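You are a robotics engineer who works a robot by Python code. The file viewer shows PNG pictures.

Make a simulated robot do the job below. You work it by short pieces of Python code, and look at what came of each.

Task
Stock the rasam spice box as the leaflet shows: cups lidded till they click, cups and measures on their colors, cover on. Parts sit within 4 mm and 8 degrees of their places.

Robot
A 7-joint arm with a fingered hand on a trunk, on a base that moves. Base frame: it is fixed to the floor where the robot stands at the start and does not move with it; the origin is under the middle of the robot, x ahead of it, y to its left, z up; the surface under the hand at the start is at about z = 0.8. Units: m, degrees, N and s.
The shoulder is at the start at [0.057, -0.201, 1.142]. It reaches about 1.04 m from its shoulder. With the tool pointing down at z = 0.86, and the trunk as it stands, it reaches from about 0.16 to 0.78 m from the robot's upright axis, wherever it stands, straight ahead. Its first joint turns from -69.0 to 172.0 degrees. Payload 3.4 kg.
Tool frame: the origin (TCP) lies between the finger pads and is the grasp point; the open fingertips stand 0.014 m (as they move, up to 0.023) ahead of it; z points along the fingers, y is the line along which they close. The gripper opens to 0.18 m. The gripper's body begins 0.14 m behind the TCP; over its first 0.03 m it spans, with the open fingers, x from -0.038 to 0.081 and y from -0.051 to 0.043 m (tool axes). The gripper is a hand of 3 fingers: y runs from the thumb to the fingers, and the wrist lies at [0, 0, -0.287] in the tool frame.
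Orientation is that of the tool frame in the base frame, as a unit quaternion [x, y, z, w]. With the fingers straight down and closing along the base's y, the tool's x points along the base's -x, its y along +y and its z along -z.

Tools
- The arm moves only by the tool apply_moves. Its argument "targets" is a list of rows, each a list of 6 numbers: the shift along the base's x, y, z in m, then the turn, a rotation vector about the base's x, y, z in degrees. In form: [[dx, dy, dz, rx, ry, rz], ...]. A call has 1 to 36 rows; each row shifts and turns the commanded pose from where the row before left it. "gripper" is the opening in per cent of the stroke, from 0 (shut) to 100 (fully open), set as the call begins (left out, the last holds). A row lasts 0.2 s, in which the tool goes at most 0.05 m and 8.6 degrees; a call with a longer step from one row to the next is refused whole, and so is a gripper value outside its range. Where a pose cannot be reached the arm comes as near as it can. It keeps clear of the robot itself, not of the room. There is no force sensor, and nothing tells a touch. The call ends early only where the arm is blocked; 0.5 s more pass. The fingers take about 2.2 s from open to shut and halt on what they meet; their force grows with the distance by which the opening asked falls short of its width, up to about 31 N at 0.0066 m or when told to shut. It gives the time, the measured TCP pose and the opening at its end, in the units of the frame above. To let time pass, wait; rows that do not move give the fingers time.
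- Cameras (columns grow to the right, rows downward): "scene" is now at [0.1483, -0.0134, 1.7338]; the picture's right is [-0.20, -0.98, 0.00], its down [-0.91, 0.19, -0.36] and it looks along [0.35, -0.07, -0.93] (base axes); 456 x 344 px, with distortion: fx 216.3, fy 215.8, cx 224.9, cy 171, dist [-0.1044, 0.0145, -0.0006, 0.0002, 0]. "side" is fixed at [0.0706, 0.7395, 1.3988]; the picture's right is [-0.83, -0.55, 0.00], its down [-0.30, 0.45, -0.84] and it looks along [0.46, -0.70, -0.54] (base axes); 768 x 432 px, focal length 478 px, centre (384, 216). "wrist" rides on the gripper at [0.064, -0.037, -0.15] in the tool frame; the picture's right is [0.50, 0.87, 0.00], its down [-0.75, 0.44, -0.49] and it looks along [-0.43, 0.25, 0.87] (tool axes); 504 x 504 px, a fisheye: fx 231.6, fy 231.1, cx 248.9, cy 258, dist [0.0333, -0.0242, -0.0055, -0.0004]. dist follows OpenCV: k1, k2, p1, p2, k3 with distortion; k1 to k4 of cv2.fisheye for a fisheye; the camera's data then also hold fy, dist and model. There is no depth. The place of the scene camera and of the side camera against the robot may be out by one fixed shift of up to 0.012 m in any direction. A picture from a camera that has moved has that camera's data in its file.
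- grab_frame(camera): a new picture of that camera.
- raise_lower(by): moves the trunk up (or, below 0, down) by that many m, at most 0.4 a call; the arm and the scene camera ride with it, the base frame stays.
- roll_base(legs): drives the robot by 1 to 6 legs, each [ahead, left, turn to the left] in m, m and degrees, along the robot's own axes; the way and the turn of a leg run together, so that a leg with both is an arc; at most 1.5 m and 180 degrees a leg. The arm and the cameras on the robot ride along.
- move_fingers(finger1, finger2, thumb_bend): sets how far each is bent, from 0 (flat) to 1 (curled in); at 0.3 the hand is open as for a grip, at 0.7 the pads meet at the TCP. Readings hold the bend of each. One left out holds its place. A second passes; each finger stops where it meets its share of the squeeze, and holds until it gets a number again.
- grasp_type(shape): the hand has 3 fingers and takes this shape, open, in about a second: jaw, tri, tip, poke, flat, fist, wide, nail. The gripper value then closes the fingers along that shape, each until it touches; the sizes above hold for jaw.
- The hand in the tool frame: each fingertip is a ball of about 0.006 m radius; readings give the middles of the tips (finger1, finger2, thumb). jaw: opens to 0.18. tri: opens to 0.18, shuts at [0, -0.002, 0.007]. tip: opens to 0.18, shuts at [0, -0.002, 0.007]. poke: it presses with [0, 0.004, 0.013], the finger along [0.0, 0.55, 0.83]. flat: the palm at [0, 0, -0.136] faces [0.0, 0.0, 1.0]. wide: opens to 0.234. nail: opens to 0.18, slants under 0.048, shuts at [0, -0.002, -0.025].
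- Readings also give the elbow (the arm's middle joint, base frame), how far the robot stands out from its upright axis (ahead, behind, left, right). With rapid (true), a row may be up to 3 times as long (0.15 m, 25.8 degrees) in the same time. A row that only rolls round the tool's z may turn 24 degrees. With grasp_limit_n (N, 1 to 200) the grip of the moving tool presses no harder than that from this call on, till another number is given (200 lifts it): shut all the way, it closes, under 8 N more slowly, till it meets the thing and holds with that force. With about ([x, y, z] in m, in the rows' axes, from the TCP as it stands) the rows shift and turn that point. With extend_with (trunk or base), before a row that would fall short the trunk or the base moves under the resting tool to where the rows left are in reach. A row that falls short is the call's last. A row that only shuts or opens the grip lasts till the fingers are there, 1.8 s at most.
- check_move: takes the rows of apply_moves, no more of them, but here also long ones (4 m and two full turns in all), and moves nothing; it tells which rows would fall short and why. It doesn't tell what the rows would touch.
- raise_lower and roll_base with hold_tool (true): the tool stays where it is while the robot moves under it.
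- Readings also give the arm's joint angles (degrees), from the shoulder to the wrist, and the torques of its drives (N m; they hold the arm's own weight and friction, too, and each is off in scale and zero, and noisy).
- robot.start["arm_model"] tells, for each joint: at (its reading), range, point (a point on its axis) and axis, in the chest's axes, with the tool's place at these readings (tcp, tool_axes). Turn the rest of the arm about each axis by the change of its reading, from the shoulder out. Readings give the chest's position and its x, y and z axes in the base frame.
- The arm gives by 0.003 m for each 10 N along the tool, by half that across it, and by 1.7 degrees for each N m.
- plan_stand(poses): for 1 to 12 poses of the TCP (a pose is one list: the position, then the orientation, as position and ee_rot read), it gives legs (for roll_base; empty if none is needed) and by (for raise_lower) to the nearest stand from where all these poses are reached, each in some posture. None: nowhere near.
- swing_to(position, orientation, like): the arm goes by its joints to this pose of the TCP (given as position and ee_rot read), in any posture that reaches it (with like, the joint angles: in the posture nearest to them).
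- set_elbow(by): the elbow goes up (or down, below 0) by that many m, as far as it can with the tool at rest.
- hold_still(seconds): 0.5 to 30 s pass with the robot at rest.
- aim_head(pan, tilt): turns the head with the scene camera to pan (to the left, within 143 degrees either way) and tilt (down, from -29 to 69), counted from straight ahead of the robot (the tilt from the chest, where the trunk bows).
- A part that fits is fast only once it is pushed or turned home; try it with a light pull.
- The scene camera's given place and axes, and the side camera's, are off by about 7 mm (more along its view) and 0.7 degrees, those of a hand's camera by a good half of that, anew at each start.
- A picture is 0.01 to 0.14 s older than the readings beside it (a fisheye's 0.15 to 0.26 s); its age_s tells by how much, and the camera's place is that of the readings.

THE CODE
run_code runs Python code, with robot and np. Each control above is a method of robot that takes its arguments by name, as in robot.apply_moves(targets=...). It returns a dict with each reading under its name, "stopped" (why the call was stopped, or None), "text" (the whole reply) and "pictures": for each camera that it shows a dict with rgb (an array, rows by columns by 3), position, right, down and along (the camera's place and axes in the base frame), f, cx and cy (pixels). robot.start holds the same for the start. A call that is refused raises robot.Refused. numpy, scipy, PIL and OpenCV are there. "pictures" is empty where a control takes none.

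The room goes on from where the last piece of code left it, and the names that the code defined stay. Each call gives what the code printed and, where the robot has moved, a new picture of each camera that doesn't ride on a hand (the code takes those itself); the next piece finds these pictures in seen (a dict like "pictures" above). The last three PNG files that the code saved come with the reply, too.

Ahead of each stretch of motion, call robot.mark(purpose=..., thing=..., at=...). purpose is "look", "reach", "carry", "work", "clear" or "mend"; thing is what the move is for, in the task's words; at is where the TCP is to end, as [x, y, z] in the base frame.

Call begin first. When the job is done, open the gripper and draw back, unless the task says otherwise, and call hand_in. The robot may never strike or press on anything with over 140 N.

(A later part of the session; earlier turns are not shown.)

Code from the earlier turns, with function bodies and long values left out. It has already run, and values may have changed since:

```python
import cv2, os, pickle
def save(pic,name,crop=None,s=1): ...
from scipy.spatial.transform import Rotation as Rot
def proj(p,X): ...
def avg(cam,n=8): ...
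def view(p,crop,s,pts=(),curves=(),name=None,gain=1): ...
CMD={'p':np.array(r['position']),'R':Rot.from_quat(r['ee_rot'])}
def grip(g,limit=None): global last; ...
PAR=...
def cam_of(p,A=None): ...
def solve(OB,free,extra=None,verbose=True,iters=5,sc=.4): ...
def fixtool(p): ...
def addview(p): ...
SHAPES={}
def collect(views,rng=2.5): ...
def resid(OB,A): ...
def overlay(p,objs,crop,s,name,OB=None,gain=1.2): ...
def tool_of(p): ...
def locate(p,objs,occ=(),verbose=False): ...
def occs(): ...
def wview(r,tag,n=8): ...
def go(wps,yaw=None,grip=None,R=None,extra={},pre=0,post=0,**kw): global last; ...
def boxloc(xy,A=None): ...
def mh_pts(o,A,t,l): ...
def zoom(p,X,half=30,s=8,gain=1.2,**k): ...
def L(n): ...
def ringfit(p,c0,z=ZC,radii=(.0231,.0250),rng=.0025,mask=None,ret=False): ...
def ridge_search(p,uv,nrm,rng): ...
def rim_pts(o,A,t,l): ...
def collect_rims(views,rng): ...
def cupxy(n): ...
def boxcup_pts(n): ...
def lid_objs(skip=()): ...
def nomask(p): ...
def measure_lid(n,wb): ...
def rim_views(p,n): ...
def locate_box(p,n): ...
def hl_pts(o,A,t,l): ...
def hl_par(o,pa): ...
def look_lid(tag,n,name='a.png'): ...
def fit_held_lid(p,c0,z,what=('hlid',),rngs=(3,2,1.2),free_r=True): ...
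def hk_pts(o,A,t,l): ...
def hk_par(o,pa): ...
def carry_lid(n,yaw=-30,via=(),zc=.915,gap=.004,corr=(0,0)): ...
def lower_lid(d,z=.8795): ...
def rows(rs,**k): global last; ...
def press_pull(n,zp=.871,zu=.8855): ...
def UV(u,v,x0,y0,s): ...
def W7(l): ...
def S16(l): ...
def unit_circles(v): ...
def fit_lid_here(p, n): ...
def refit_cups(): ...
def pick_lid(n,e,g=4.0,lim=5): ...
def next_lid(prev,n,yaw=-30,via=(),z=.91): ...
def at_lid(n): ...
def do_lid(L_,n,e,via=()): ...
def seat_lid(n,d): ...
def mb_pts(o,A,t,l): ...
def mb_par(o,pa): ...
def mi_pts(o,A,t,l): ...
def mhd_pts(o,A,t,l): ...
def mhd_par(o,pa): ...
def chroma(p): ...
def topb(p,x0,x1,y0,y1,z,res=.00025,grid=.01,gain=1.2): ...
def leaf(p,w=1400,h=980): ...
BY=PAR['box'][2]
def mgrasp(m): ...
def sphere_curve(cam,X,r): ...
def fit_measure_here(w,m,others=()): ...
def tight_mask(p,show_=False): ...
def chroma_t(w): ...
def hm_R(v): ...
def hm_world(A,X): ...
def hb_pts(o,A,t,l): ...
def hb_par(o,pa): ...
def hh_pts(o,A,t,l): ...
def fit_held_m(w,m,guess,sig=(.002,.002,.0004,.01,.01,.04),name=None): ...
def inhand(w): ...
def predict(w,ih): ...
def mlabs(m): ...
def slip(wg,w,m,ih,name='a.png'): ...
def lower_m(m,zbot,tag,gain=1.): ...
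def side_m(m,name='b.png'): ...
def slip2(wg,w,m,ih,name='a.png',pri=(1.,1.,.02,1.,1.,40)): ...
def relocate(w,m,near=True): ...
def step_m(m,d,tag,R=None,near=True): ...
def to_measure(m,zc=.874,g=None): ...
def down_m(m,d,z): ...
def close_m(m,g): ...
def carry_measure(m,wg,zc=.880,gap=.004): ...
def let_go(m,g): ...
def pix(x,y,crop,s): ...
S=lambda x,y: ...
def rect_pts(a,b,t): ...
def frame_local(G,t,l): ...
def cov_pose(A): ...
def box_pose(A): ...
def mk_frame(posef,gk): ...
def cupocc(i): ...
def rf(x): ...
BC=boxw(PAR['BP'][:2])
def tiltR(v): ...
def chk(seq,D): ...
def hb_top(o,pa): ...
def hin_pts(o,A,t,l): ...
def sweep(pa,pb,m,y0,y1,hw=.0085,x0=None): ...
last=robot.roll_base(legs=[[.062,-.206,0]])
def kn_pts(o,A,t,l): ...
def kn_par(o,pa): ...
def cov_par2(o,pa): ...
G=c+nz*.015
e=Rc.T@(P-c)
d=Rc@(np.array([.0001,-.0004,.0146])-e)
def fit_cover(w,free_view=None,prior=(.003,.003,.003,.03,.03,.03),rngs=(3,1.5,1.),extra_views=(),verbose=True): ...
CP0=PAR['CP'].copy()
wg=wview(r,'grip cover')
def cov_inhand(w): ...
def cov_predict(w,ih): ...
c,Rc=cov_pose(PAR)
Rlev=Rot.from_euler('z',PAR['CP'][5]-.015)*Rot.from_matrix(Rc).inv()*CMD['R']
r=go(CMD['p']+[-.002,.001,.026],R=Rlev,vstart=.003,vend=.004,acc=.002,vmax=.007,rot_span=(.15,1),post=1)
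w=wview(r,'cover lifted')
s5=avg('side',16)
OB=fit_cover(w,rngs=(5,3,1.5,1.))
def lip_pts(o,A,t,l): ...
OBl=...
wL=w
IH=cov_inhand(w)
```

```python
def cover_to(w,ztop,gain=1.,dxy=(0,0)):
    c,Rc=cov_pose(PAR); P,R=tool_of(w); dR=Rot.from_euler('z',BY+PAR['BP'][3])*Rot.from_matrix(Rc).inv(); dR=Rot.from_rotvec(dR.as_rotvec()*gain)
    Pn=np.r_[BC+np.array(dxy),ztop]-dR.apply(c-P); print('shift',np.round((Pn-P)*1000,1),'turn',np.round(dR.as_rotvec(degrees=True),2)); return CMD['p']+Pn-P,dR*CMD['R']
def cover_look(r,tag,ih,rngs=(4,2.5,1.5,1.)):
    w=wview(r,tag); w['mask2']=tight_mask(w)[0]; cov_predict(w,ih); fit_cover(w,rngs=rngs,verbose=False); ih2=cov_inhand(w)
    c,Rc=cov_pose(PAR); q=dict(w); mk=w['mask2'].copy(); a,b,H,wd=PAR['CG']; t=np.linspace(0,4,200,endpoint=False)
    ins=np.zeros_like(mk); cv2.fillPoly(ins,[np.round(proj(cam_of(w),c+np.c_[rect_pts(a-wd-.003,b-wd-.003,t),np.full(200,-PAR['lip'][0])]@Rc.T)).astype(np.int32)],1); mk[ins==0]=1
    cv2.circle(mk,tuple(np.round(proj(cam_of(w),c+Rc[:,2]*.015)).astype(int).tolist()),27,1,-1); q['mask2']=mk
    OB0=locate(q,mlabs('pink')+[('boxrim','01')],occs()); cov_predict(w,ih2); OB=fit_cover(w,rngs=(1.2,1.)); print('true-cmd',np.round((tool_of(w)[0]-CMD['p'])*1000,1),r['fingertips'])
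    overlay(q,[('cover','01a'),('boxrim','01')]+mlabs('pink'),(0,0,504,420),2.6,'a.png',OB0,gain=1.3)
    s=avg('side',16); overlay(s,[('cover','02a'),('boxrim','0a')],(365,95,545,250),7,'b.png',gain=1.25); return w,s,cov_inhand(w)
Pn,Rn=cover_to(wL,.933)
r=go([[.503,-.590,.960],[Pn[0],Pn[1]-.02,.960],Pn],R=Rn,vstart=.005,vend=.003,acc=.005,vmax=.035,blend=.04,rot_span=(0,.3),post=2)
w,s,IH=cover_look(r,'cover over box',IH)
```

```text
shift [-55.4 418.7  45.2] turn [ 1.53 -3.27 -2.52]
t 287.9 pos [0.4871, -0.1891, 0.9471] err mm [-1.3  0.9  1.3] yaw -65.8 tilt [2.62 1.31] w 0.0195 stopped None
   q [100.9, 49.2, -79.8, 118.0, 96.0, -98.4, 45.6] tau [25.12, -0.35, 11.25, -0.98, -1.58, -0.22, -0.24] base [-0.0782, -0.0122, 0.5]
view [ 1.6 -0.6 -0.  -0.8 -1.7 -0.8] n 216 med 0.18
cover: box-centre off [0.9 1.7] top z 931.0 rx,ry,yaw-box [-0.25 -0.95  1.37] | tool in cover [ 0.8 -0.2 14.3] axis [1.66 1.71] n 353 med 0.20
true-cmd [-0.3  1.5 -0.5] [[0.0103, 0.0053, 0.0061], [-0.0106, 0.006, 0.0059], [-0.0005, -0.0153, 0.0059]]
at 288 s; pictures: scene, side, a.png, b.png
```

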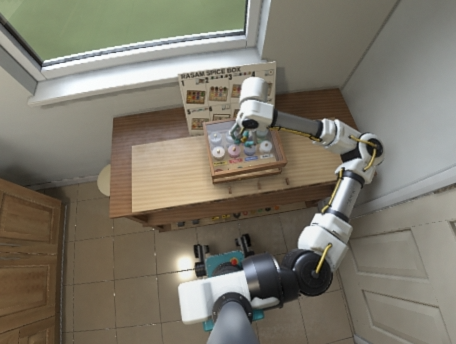

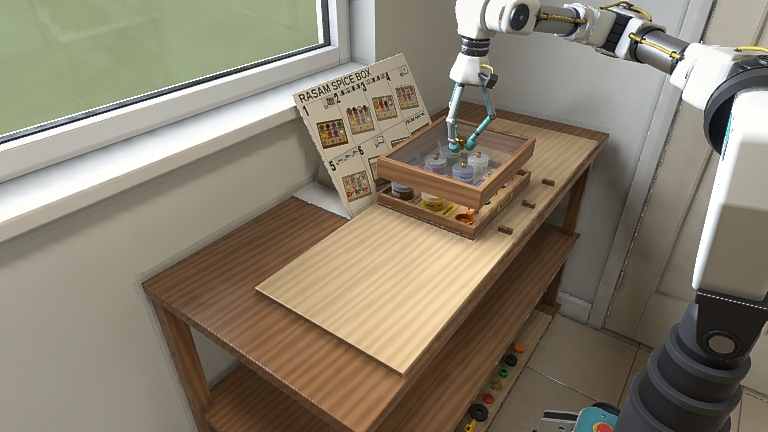

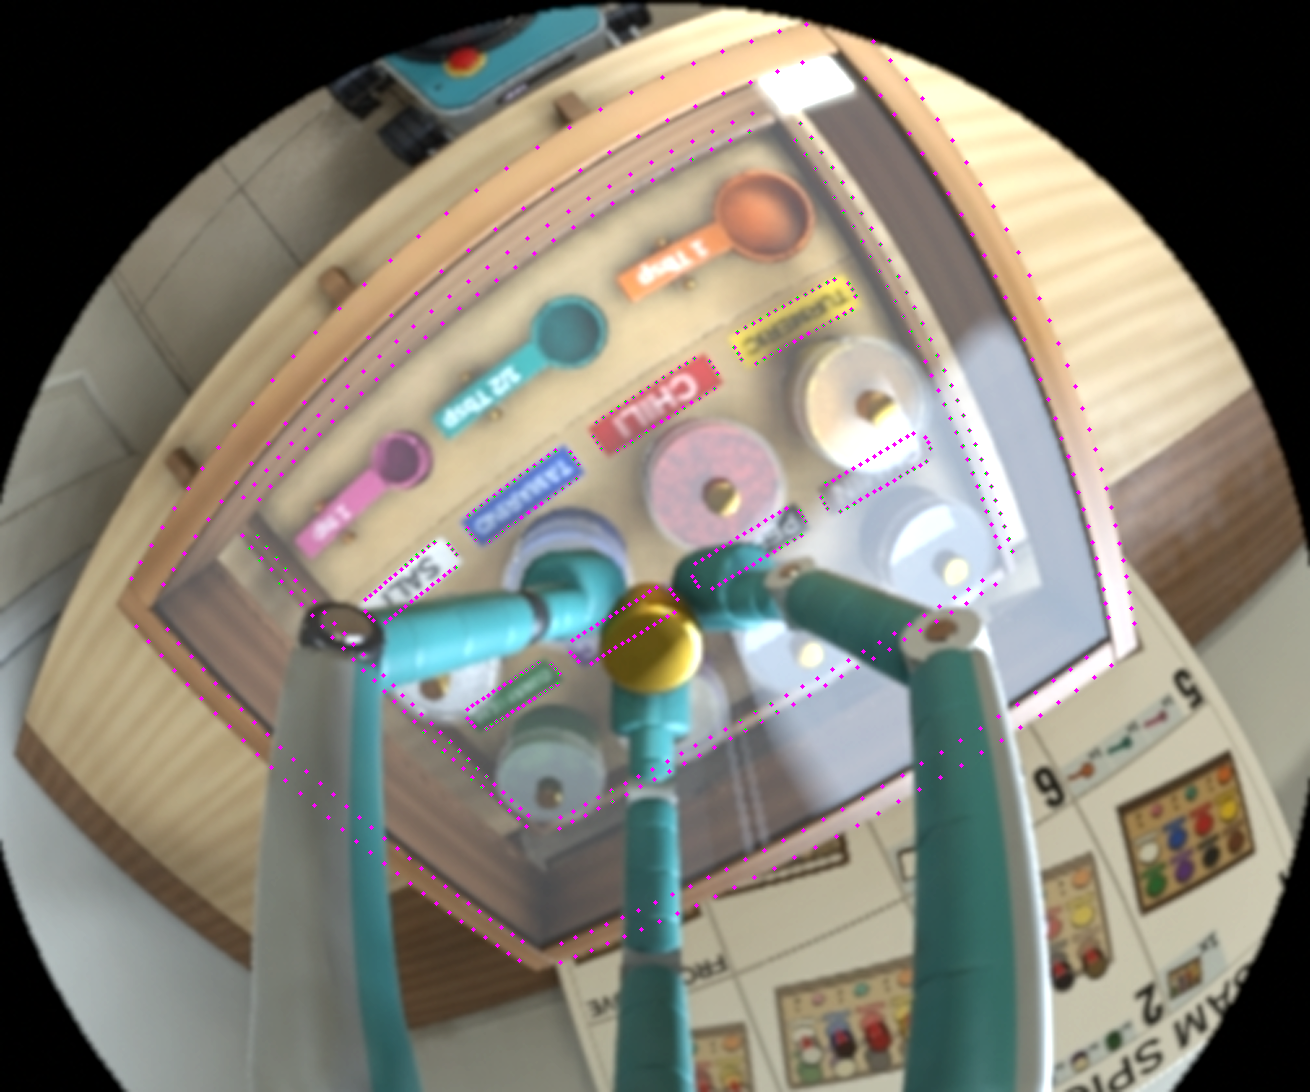

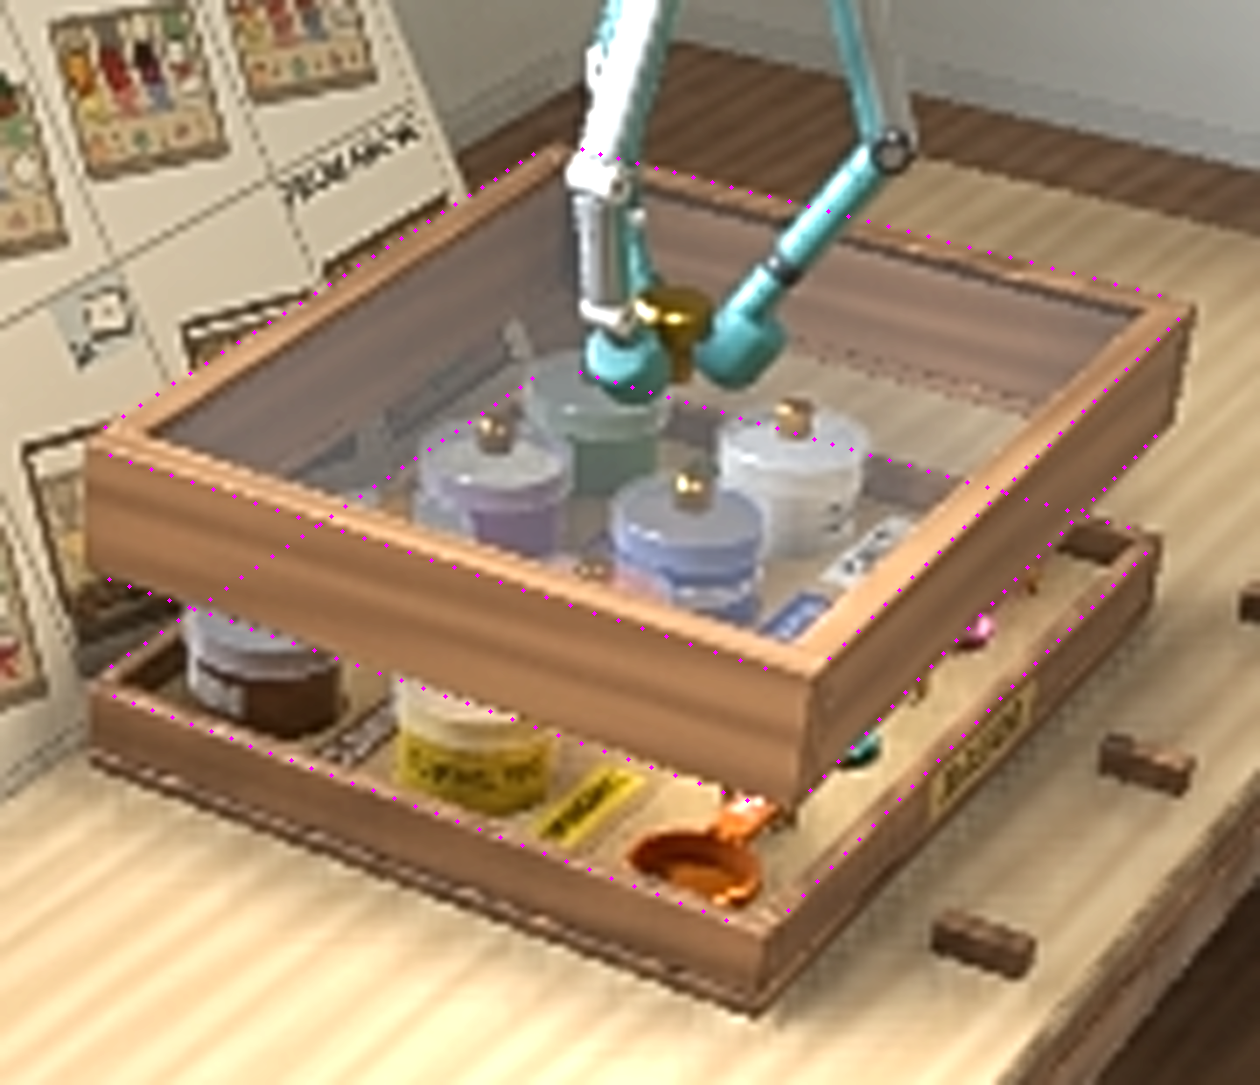

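```python
Pn,Rn=cover_to(w,.9205,dxy=(.0004,0))
r=go(Pn,R=Rn,vstart=.003,vend=.002,vmax=.004,rot_span=(0,.8),post=2)
w,s,IH=cover_look(r,'cover at lids',IH)
```

```text
shift [ -0.3  -1.8 -10.5] turn [ 0.27  0.94 -1.35]
t 289.1 pos [0.4863, -0.1918, 0.9358] err mm [-1.8 -0.   0.5] yaw -67.1 tilt [1.87 1.37] w 0.0193 stopped None
   q [99.9, 49.3, -80.2, 117.5, 95.6, -97.9, 46.4] tau [24.38, 0.44, 12.26, -0.9, -1.47, -0.1, -0.26] base [-0.0782, -0.0122, 0.5]
view [ 0.9 -0.1  0.8  0.4 -1.1  0.5] n 200 med 0.19
cover: box-centre off [ 0.5 -2.2] top z 920.3 rx,ry,yaw-box [ 0.2   0.5  -2.11] | tool in cover [ 0.4  0.3 14.2] axis [2.24 1.39] n 330 med 0.20
true-cmd [-0.6 -0.2 -0.8] [[0.0103, 0.0053, 0.0061], [-0.0122, 0.0057, 0.0061], [-0.0005, -0.0153, 0.0059]]
at 289 s; pictures: scene, side, a.png, b.png
```

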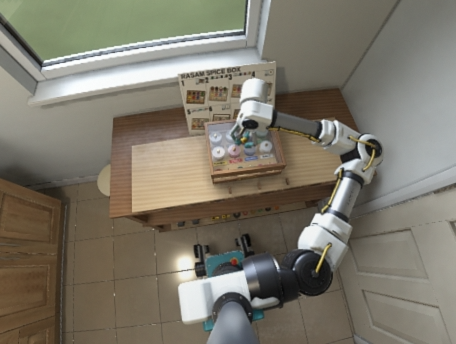

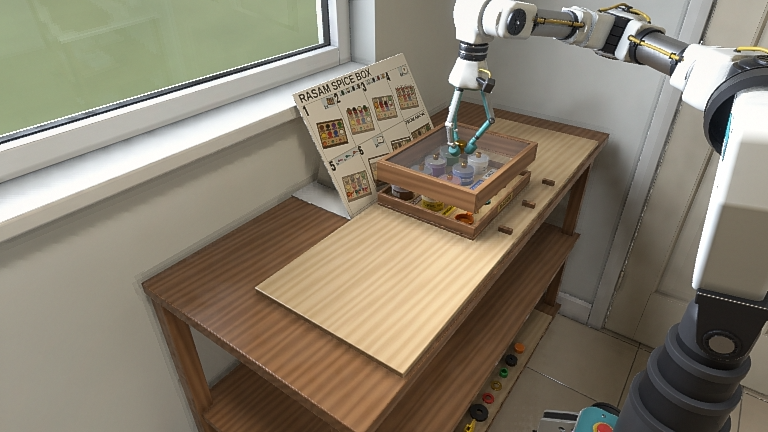

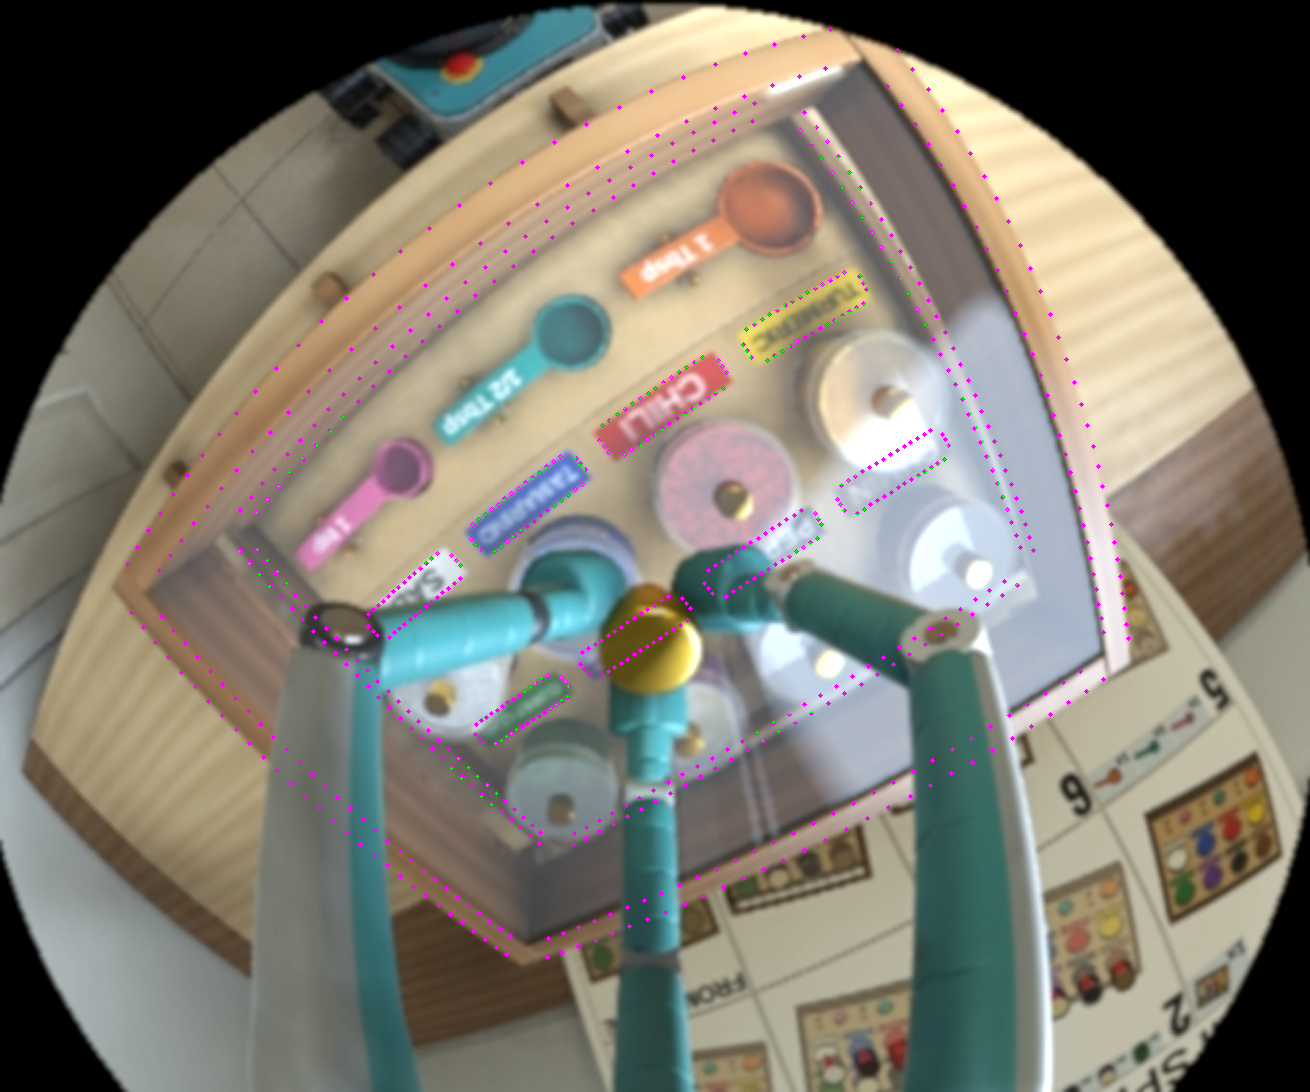

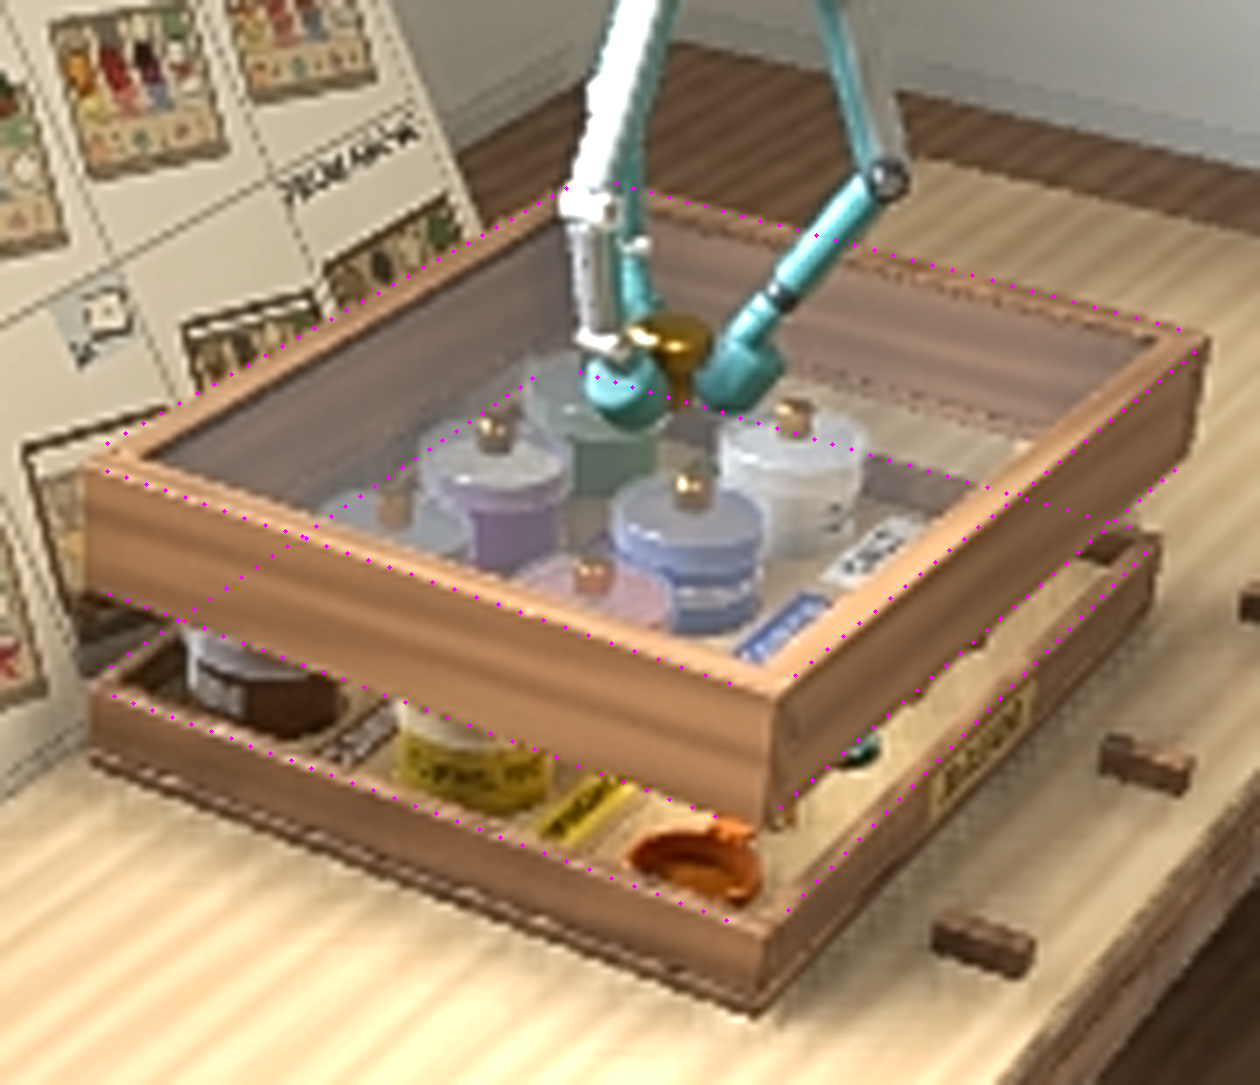

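```python
def quick_cover(ih):
    p=avg('wrist',4); p['tag']='q#%d'%np.random.randint(1e9); p['tp']=np.array(last['position']); p['tips']=np.array(last['fingertips']); fixtool(p); addview(p)
    cov_predict(p,ih); fit_cover(p,rngs=(6,4,2,1.2),verbose=False); ih2=cov_inhand(p)
    d=Rot.from_matrix(tool_of(p)[1]@ih2[1]@IH[1].T@tool_of(p)[1].T).as_rotvec(degrees=True); return ih2,d
ih=IH; log=[]
for k in range(5):
    last=robot.hold_still(seconds=.5); ih,d=quick_cover(ih); log.append((last['t'],d)); print(last['t'],'in-hand change',np.round(d,2),last['fingertips'])
```

```text
289.6 in-hand change [-0.21 -0.27  0.89] [[0.0103, 0.0053, 0.0061], [-0.0122, 0.0057, 0.0061], [-0.0005, -0.0153, 0.0059]]
290.1 in-hand change [-0.11 -0.28  1.03] [[0.0103, 0.0053, 0.0061], [-0.0122, 0.0057, 0.0061], [-0.0005, -0.0153, 0.0059]]
290.6 in-hand change [ 0.04 -0.05  1.11] [[0.0124, 0.0055, 0.0059], [-0.0114, 0.0057, 0.0059], [-0.0005, -0.0153, 0.0059]]
291.1 in-hand change [ 0.04 -0.18  2.04] [[0.0124, 0.0055, 0.0059], [-0.0114, 0.0057, 0.0059], [-0.0005, -0.0153, 0.0059]]
291.7 in-hand change [ 0.02 -0.26  2.16] [[0.0124, 0.0055, 0.0059], [-0.0114, 0.0057, 0.0059], [-0.0005, -0.0153, 0.0059]]
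at 292 s; pictures: scene, side
```

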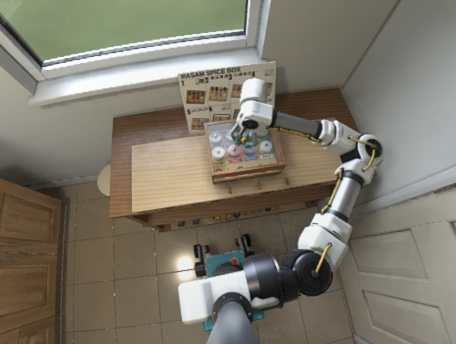

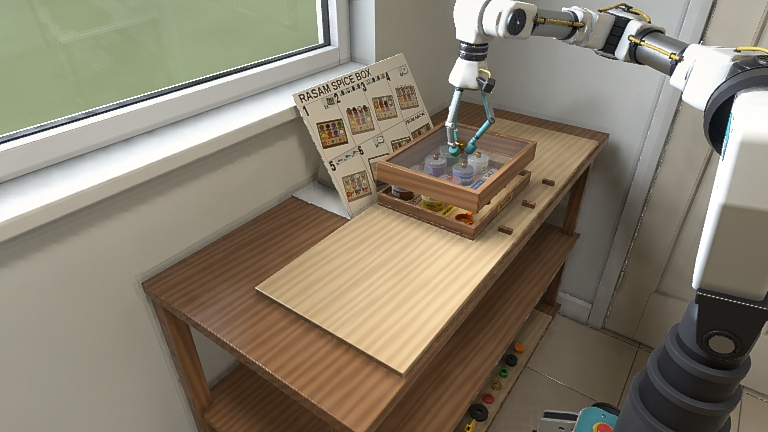

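```python
w,s,IH=cover_look(last,'cover at lids b',ih)
def lip_gaps():
    c,Rc=cov_pose(PAR); a,b,H,wd=PAR['CG']; out={}
    for nm,sx,sy in (('BL',1,1),('BR',1,-1),('FL',-1,1),('FR',-1,-1)):
        X=c+Rc@[sx*(a-.009),sy*(b-.009),-PAR['lip'][0]]; d=boxloc(X[:2])-PAR['BP'][:2]-[sx*(a-.009),sy*(b-.009)]; out[nm]=np.round(np.r_[d,X[2]-.842]*1000,1).tolist()
    print('lip corners (dx,dy,height over rim)',out)
lip_gaps()
```

```text
view [ 0.9 -0.   1.2  0.7 -1.   0.6] n 185 med 0.19
cover: box-centre off [ 0.3 -1.8] top z 920.0 rx,ry,yaw-box [0.2  0.2  0.03] | tool in cover [ 0.8 -0.1 14.3] axis [2.01 1.32] n 335 med 0.20
true-cmd [-0.5 -0.3 -1. ] [[0.0124, 0.0055, 0.0059], [-0.0114, 0.0057, 0.0059], [-0.0005, -0.0153, 0.0059]]
lip corners (dx,dy,height over rim) {'BL': [0.0, -1.5, 26.5], 'BR': [0.2, -1.5, 25.5], 'FL': [0.0, -1.6, 27.3], 'FR': [0.2, -1.6, 26.3]}
at 292 s; pictures: a.png, b.png
```

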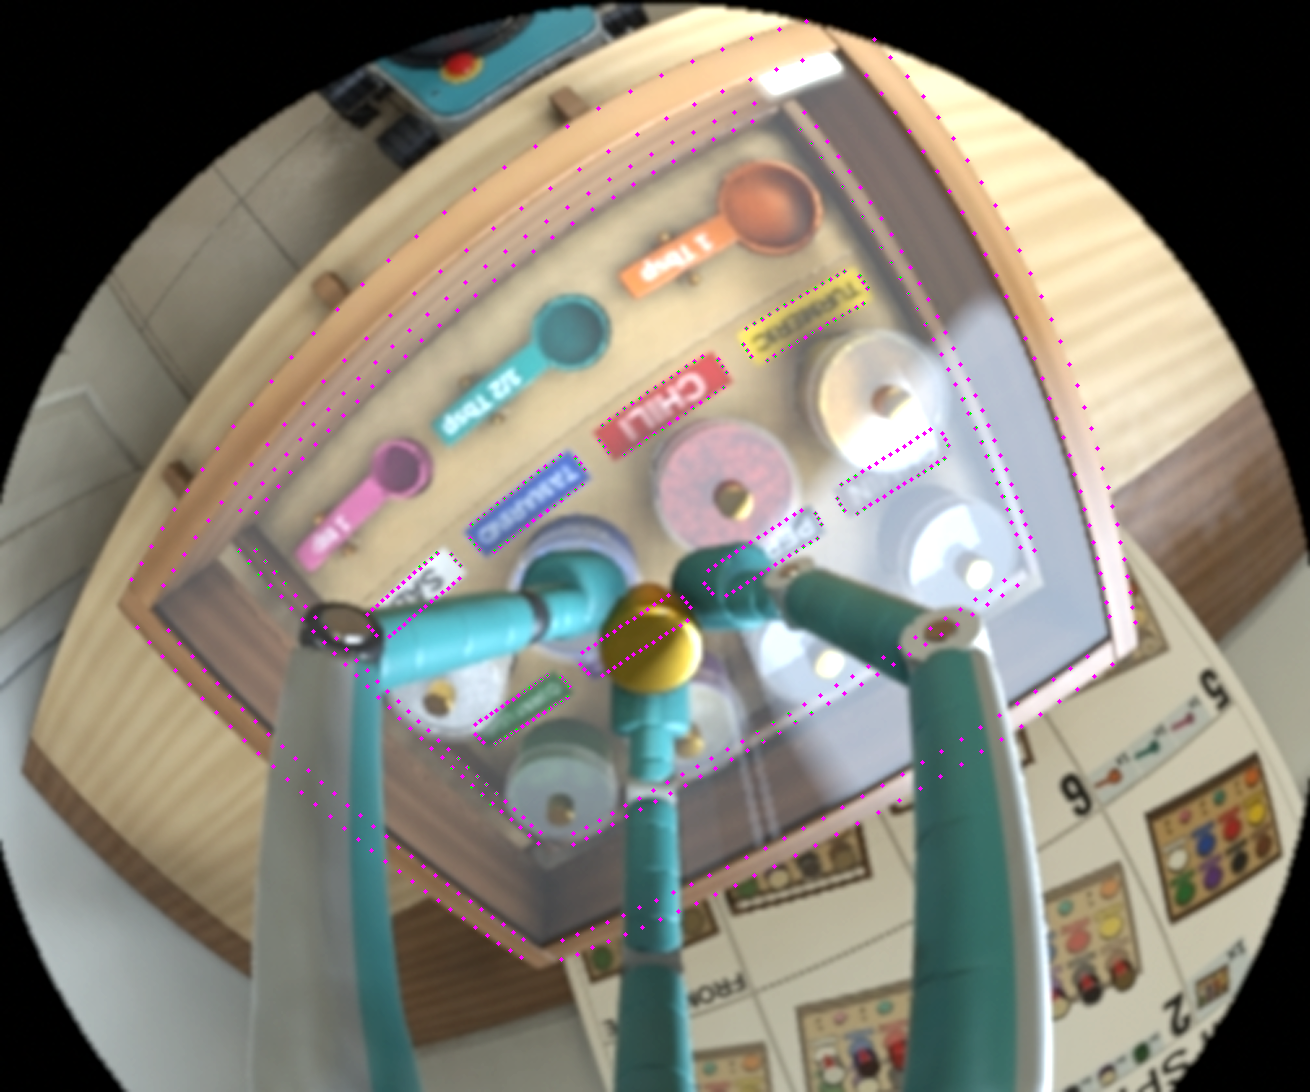

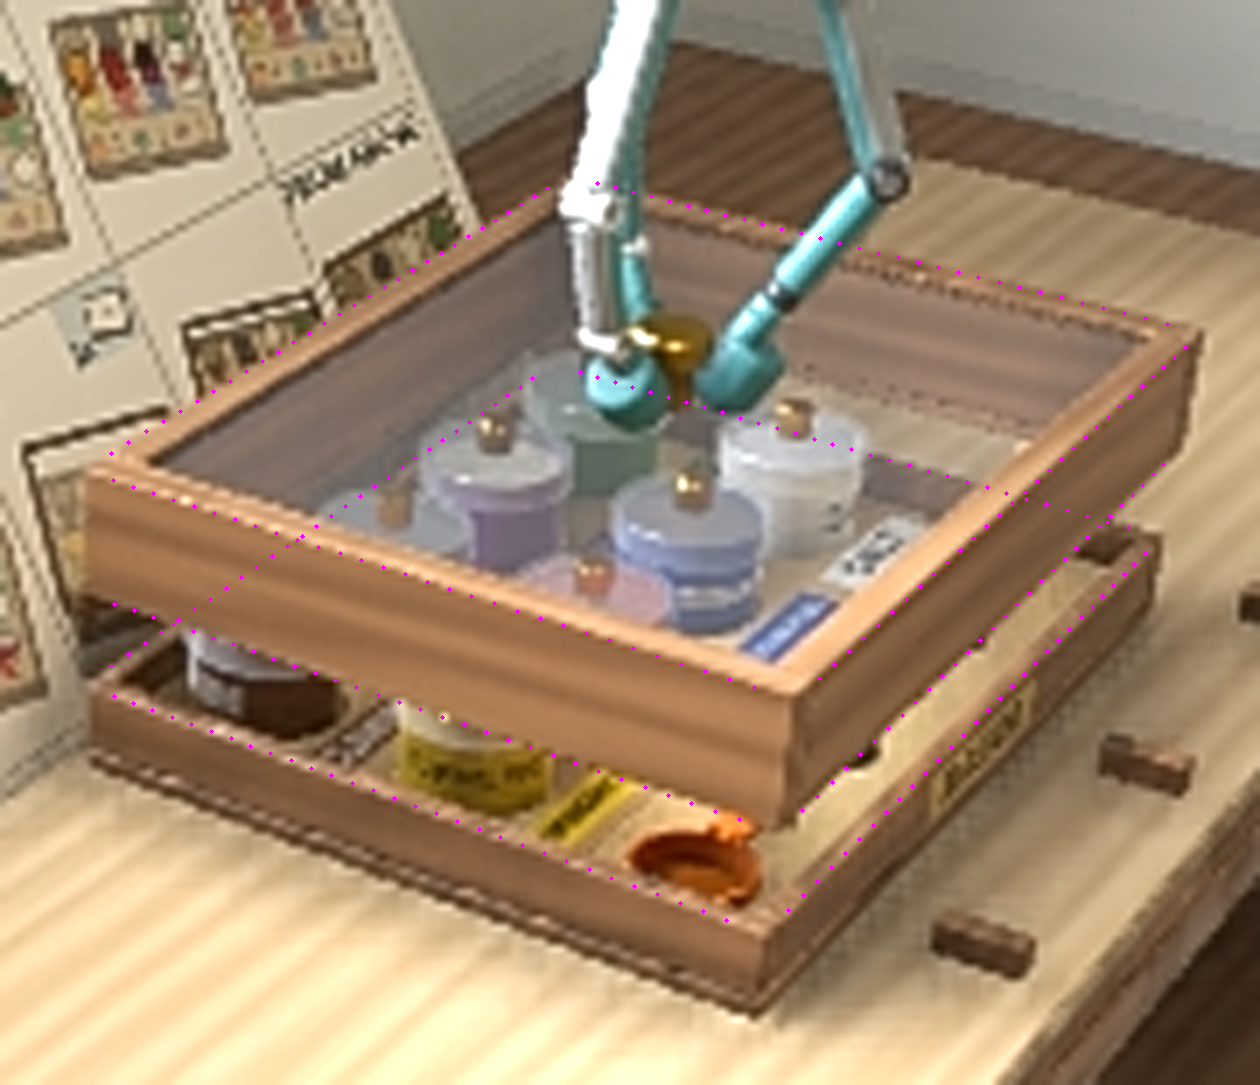

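```python
r=go(CMD['p']+[0,.0008,-.0232],vstart=.005,vend=.003,vmax=.007,acc=.003,post=1)
w,s,IH=cover_look(r,'cover at rim',IH,rngs=(6,4,2,1.2)); lip_gaps()
```

```text
t 293.3 pos [0.4867, -0.188, 0.9123] err mm [-1.4  3.   0.2] yaw -67.1 tilt [1.87 1.37] w 0.0193 stopped None
   q [97.8, 49.5, -81.1, 118.2, 93.2, -96.2, 46.6] tau [24.27, -0.27, 11.46, 0.12, -1.52, -0.11, -0.36] base [-0.0782, -0.0122, 0.5]
view [ 0.7  0.1  0.   0.4 -0.5 -0. ] n 126 med 0.11
cover: box-centre off [-0.2  0.3] top z 898.2 rx,ry,yaw-box [ 0.22  0.39 -0.09] | tool in cover [ 0.7  0.  14.1] axis [2.15 1.3 ] n 350 med 0.19
true-cmd [-0.9  1.2  0.2] [[0.011, 0.0062, 0.0056], [-0.0124, 0.0056, 0.0061], [-0.0005, -0.0153, 0.0059]]
lip corners (dx,dy,height over rim) {'BL': [-0.3, 0.4, 4.4], 'BR': [-0.7, 0.4, 3.3], 'FL': [-0.3, 0.7, 6.0], 'FR': [-0.7, 0.7, 4.9]}
at 293 s; pictures: scene, side, a.png, b.png
```

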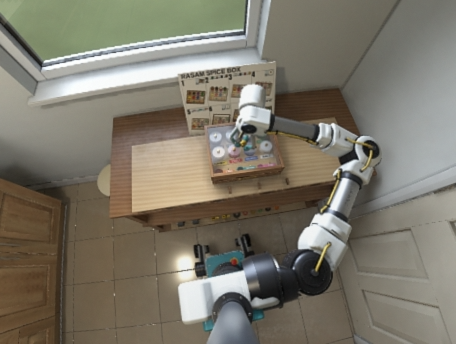

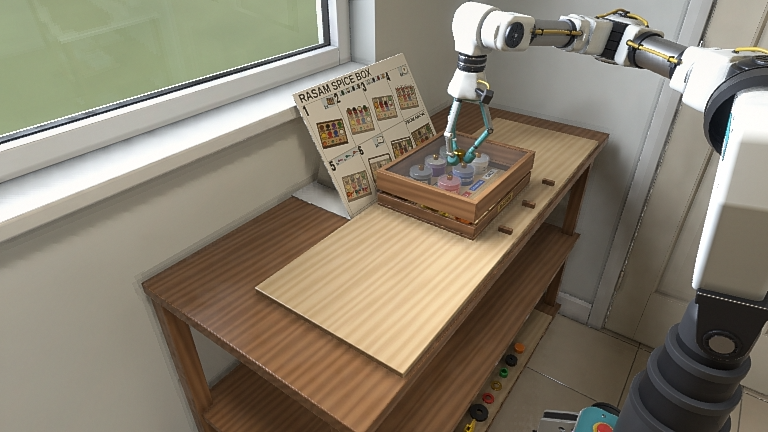

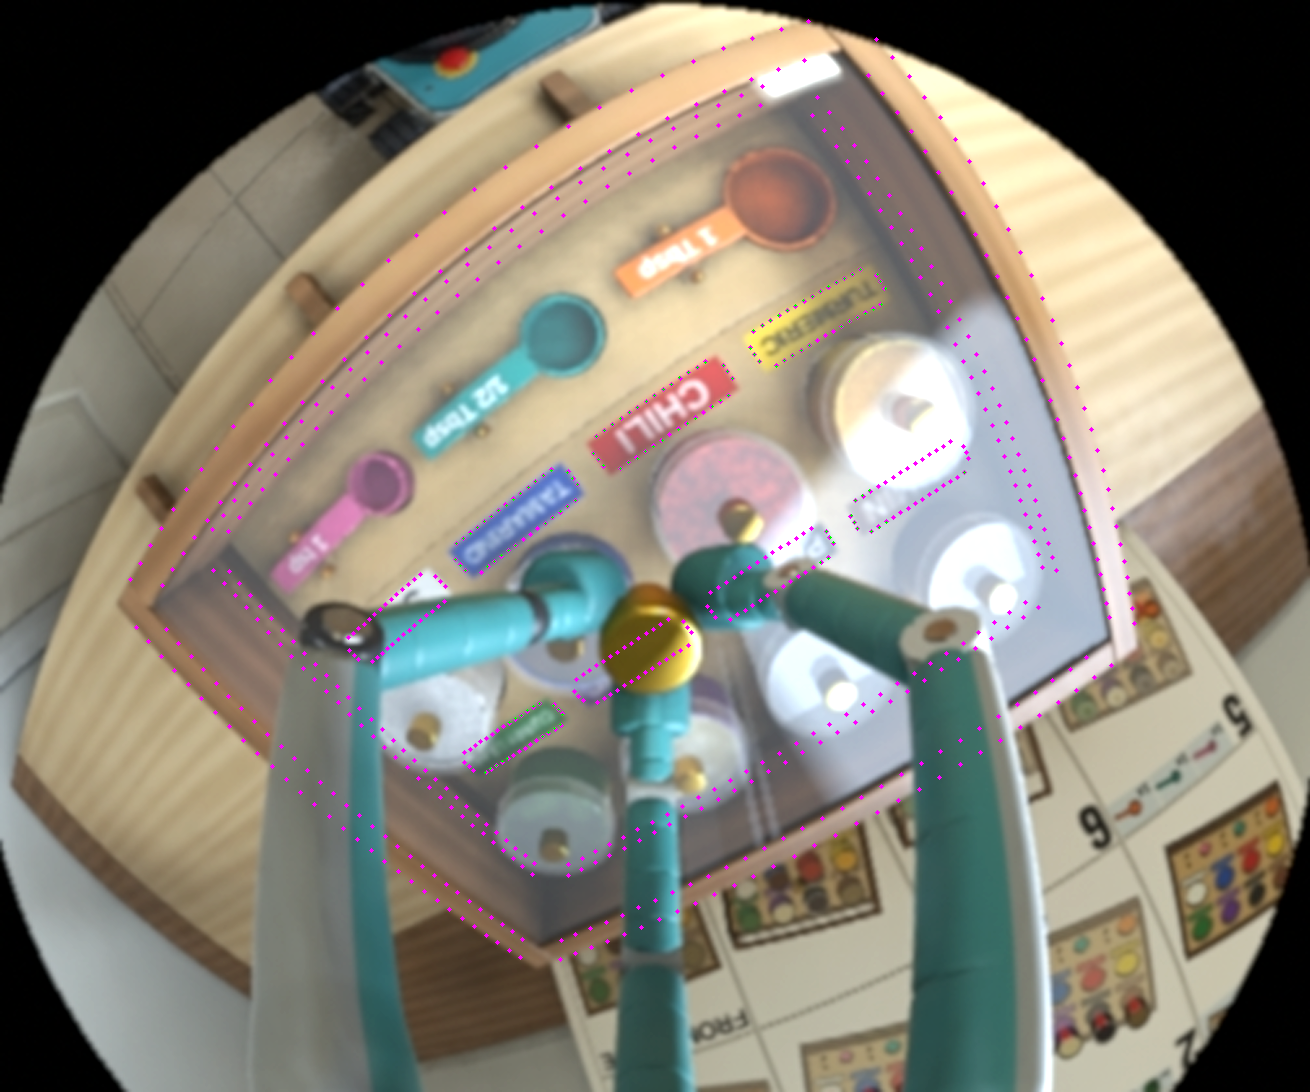

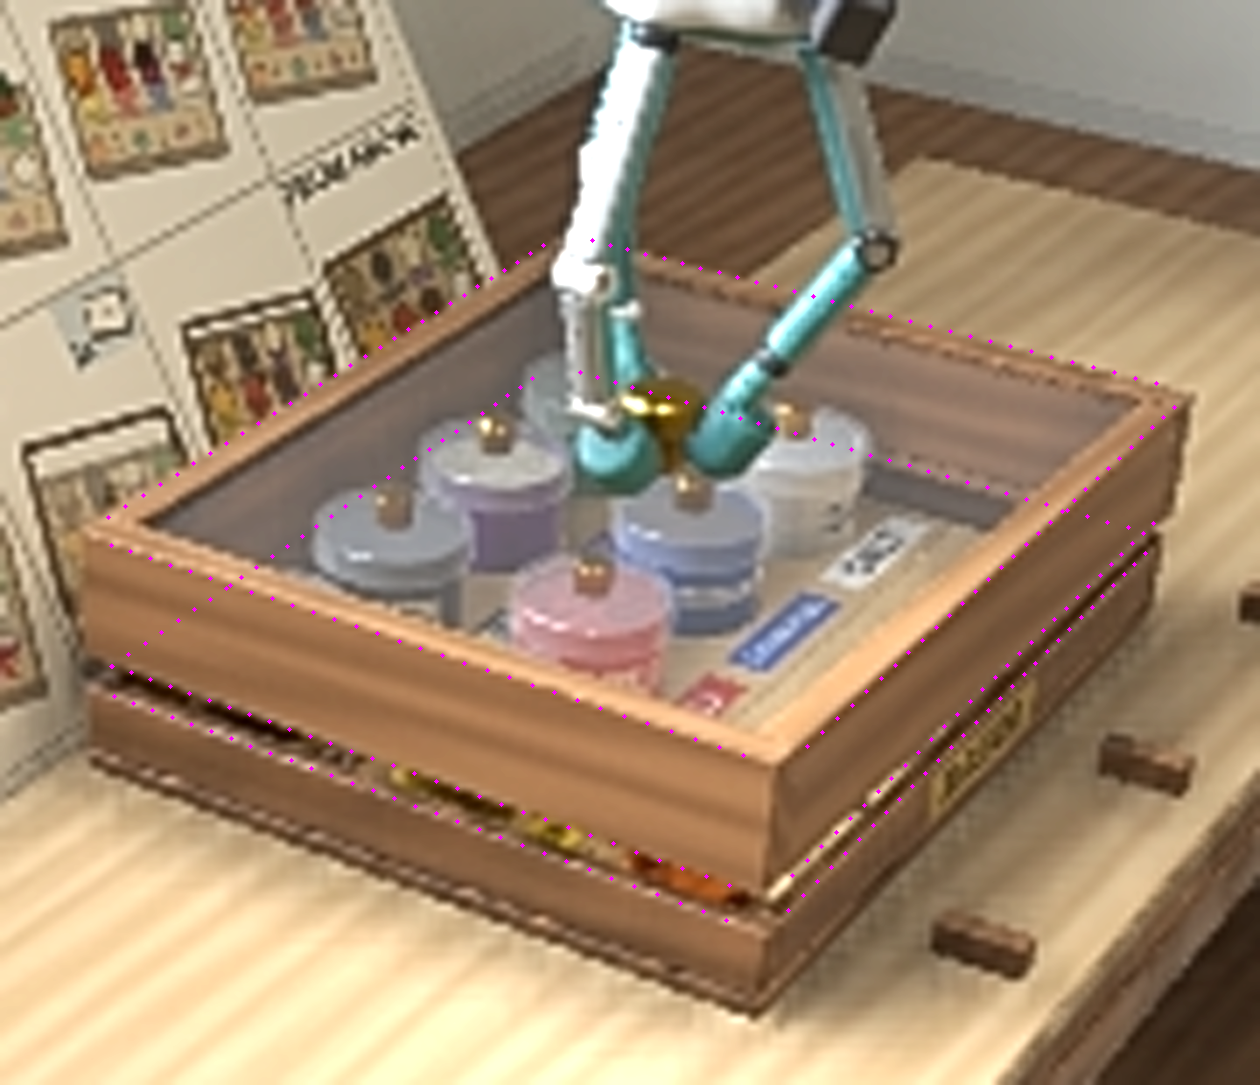

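```python
r=go(CMD['p']+[.0002,-.0002,-.0138],vstart=.004,vend=.002,vmax=.004,acc=.002,post=1)
w,s,IH=cover_look(r,'cover on',IH,rngs=(6,4,2,1.2)); lip_gaps(); view(cam_of(s),(365,125,545,250),7,name='b.png',gain=1.25)
```

```text
t 294.3 pos [0.4858, -0.1888, 0.9076] err mm [-2.5  2.4  9.3] yaw -67.3 tilt [2.35 1.46] w 0.0209 stopped None
   q [96.9, 49.7, -81.3, 118.4, 92.2, -95.6, 46.5] tau [14.97, 0.76, 3.95, 0.11, 0.03, -0.34, -0.43] base [-0.0782, -0.0122, 0.5]
view [ 0.1 -0.4  0.6 -0.1  0.2 -0.2] n 124 med 0.11
cover: box-centre off [0.  0.4] top z 894.1 rx,ry,yaw-box [-0.15 -0.21 -1.5 ] | tool in cover [ 0.2 -0.1 12.8] axis [1.99 1.7 ] n 337 med 0.20
true-cmd [-1.5  1.4  8.6] [[0.011, 0.0062, 0.0056], [-0.0107, 0.0057, 0.0059], [0.0, -0.0147, 0.0058]]
lip corners (dx,dy,height over rim) {'BL': [4.0, -2.8, 0.6], 'BR': [-3.7, -2.7, 1.4], 'FL': [4.0, 3.2, -0.2], 'FR': [-3.6, 3.3, 0.6]}
at 294 s; pictures: scene, side, a.png, b.png
```

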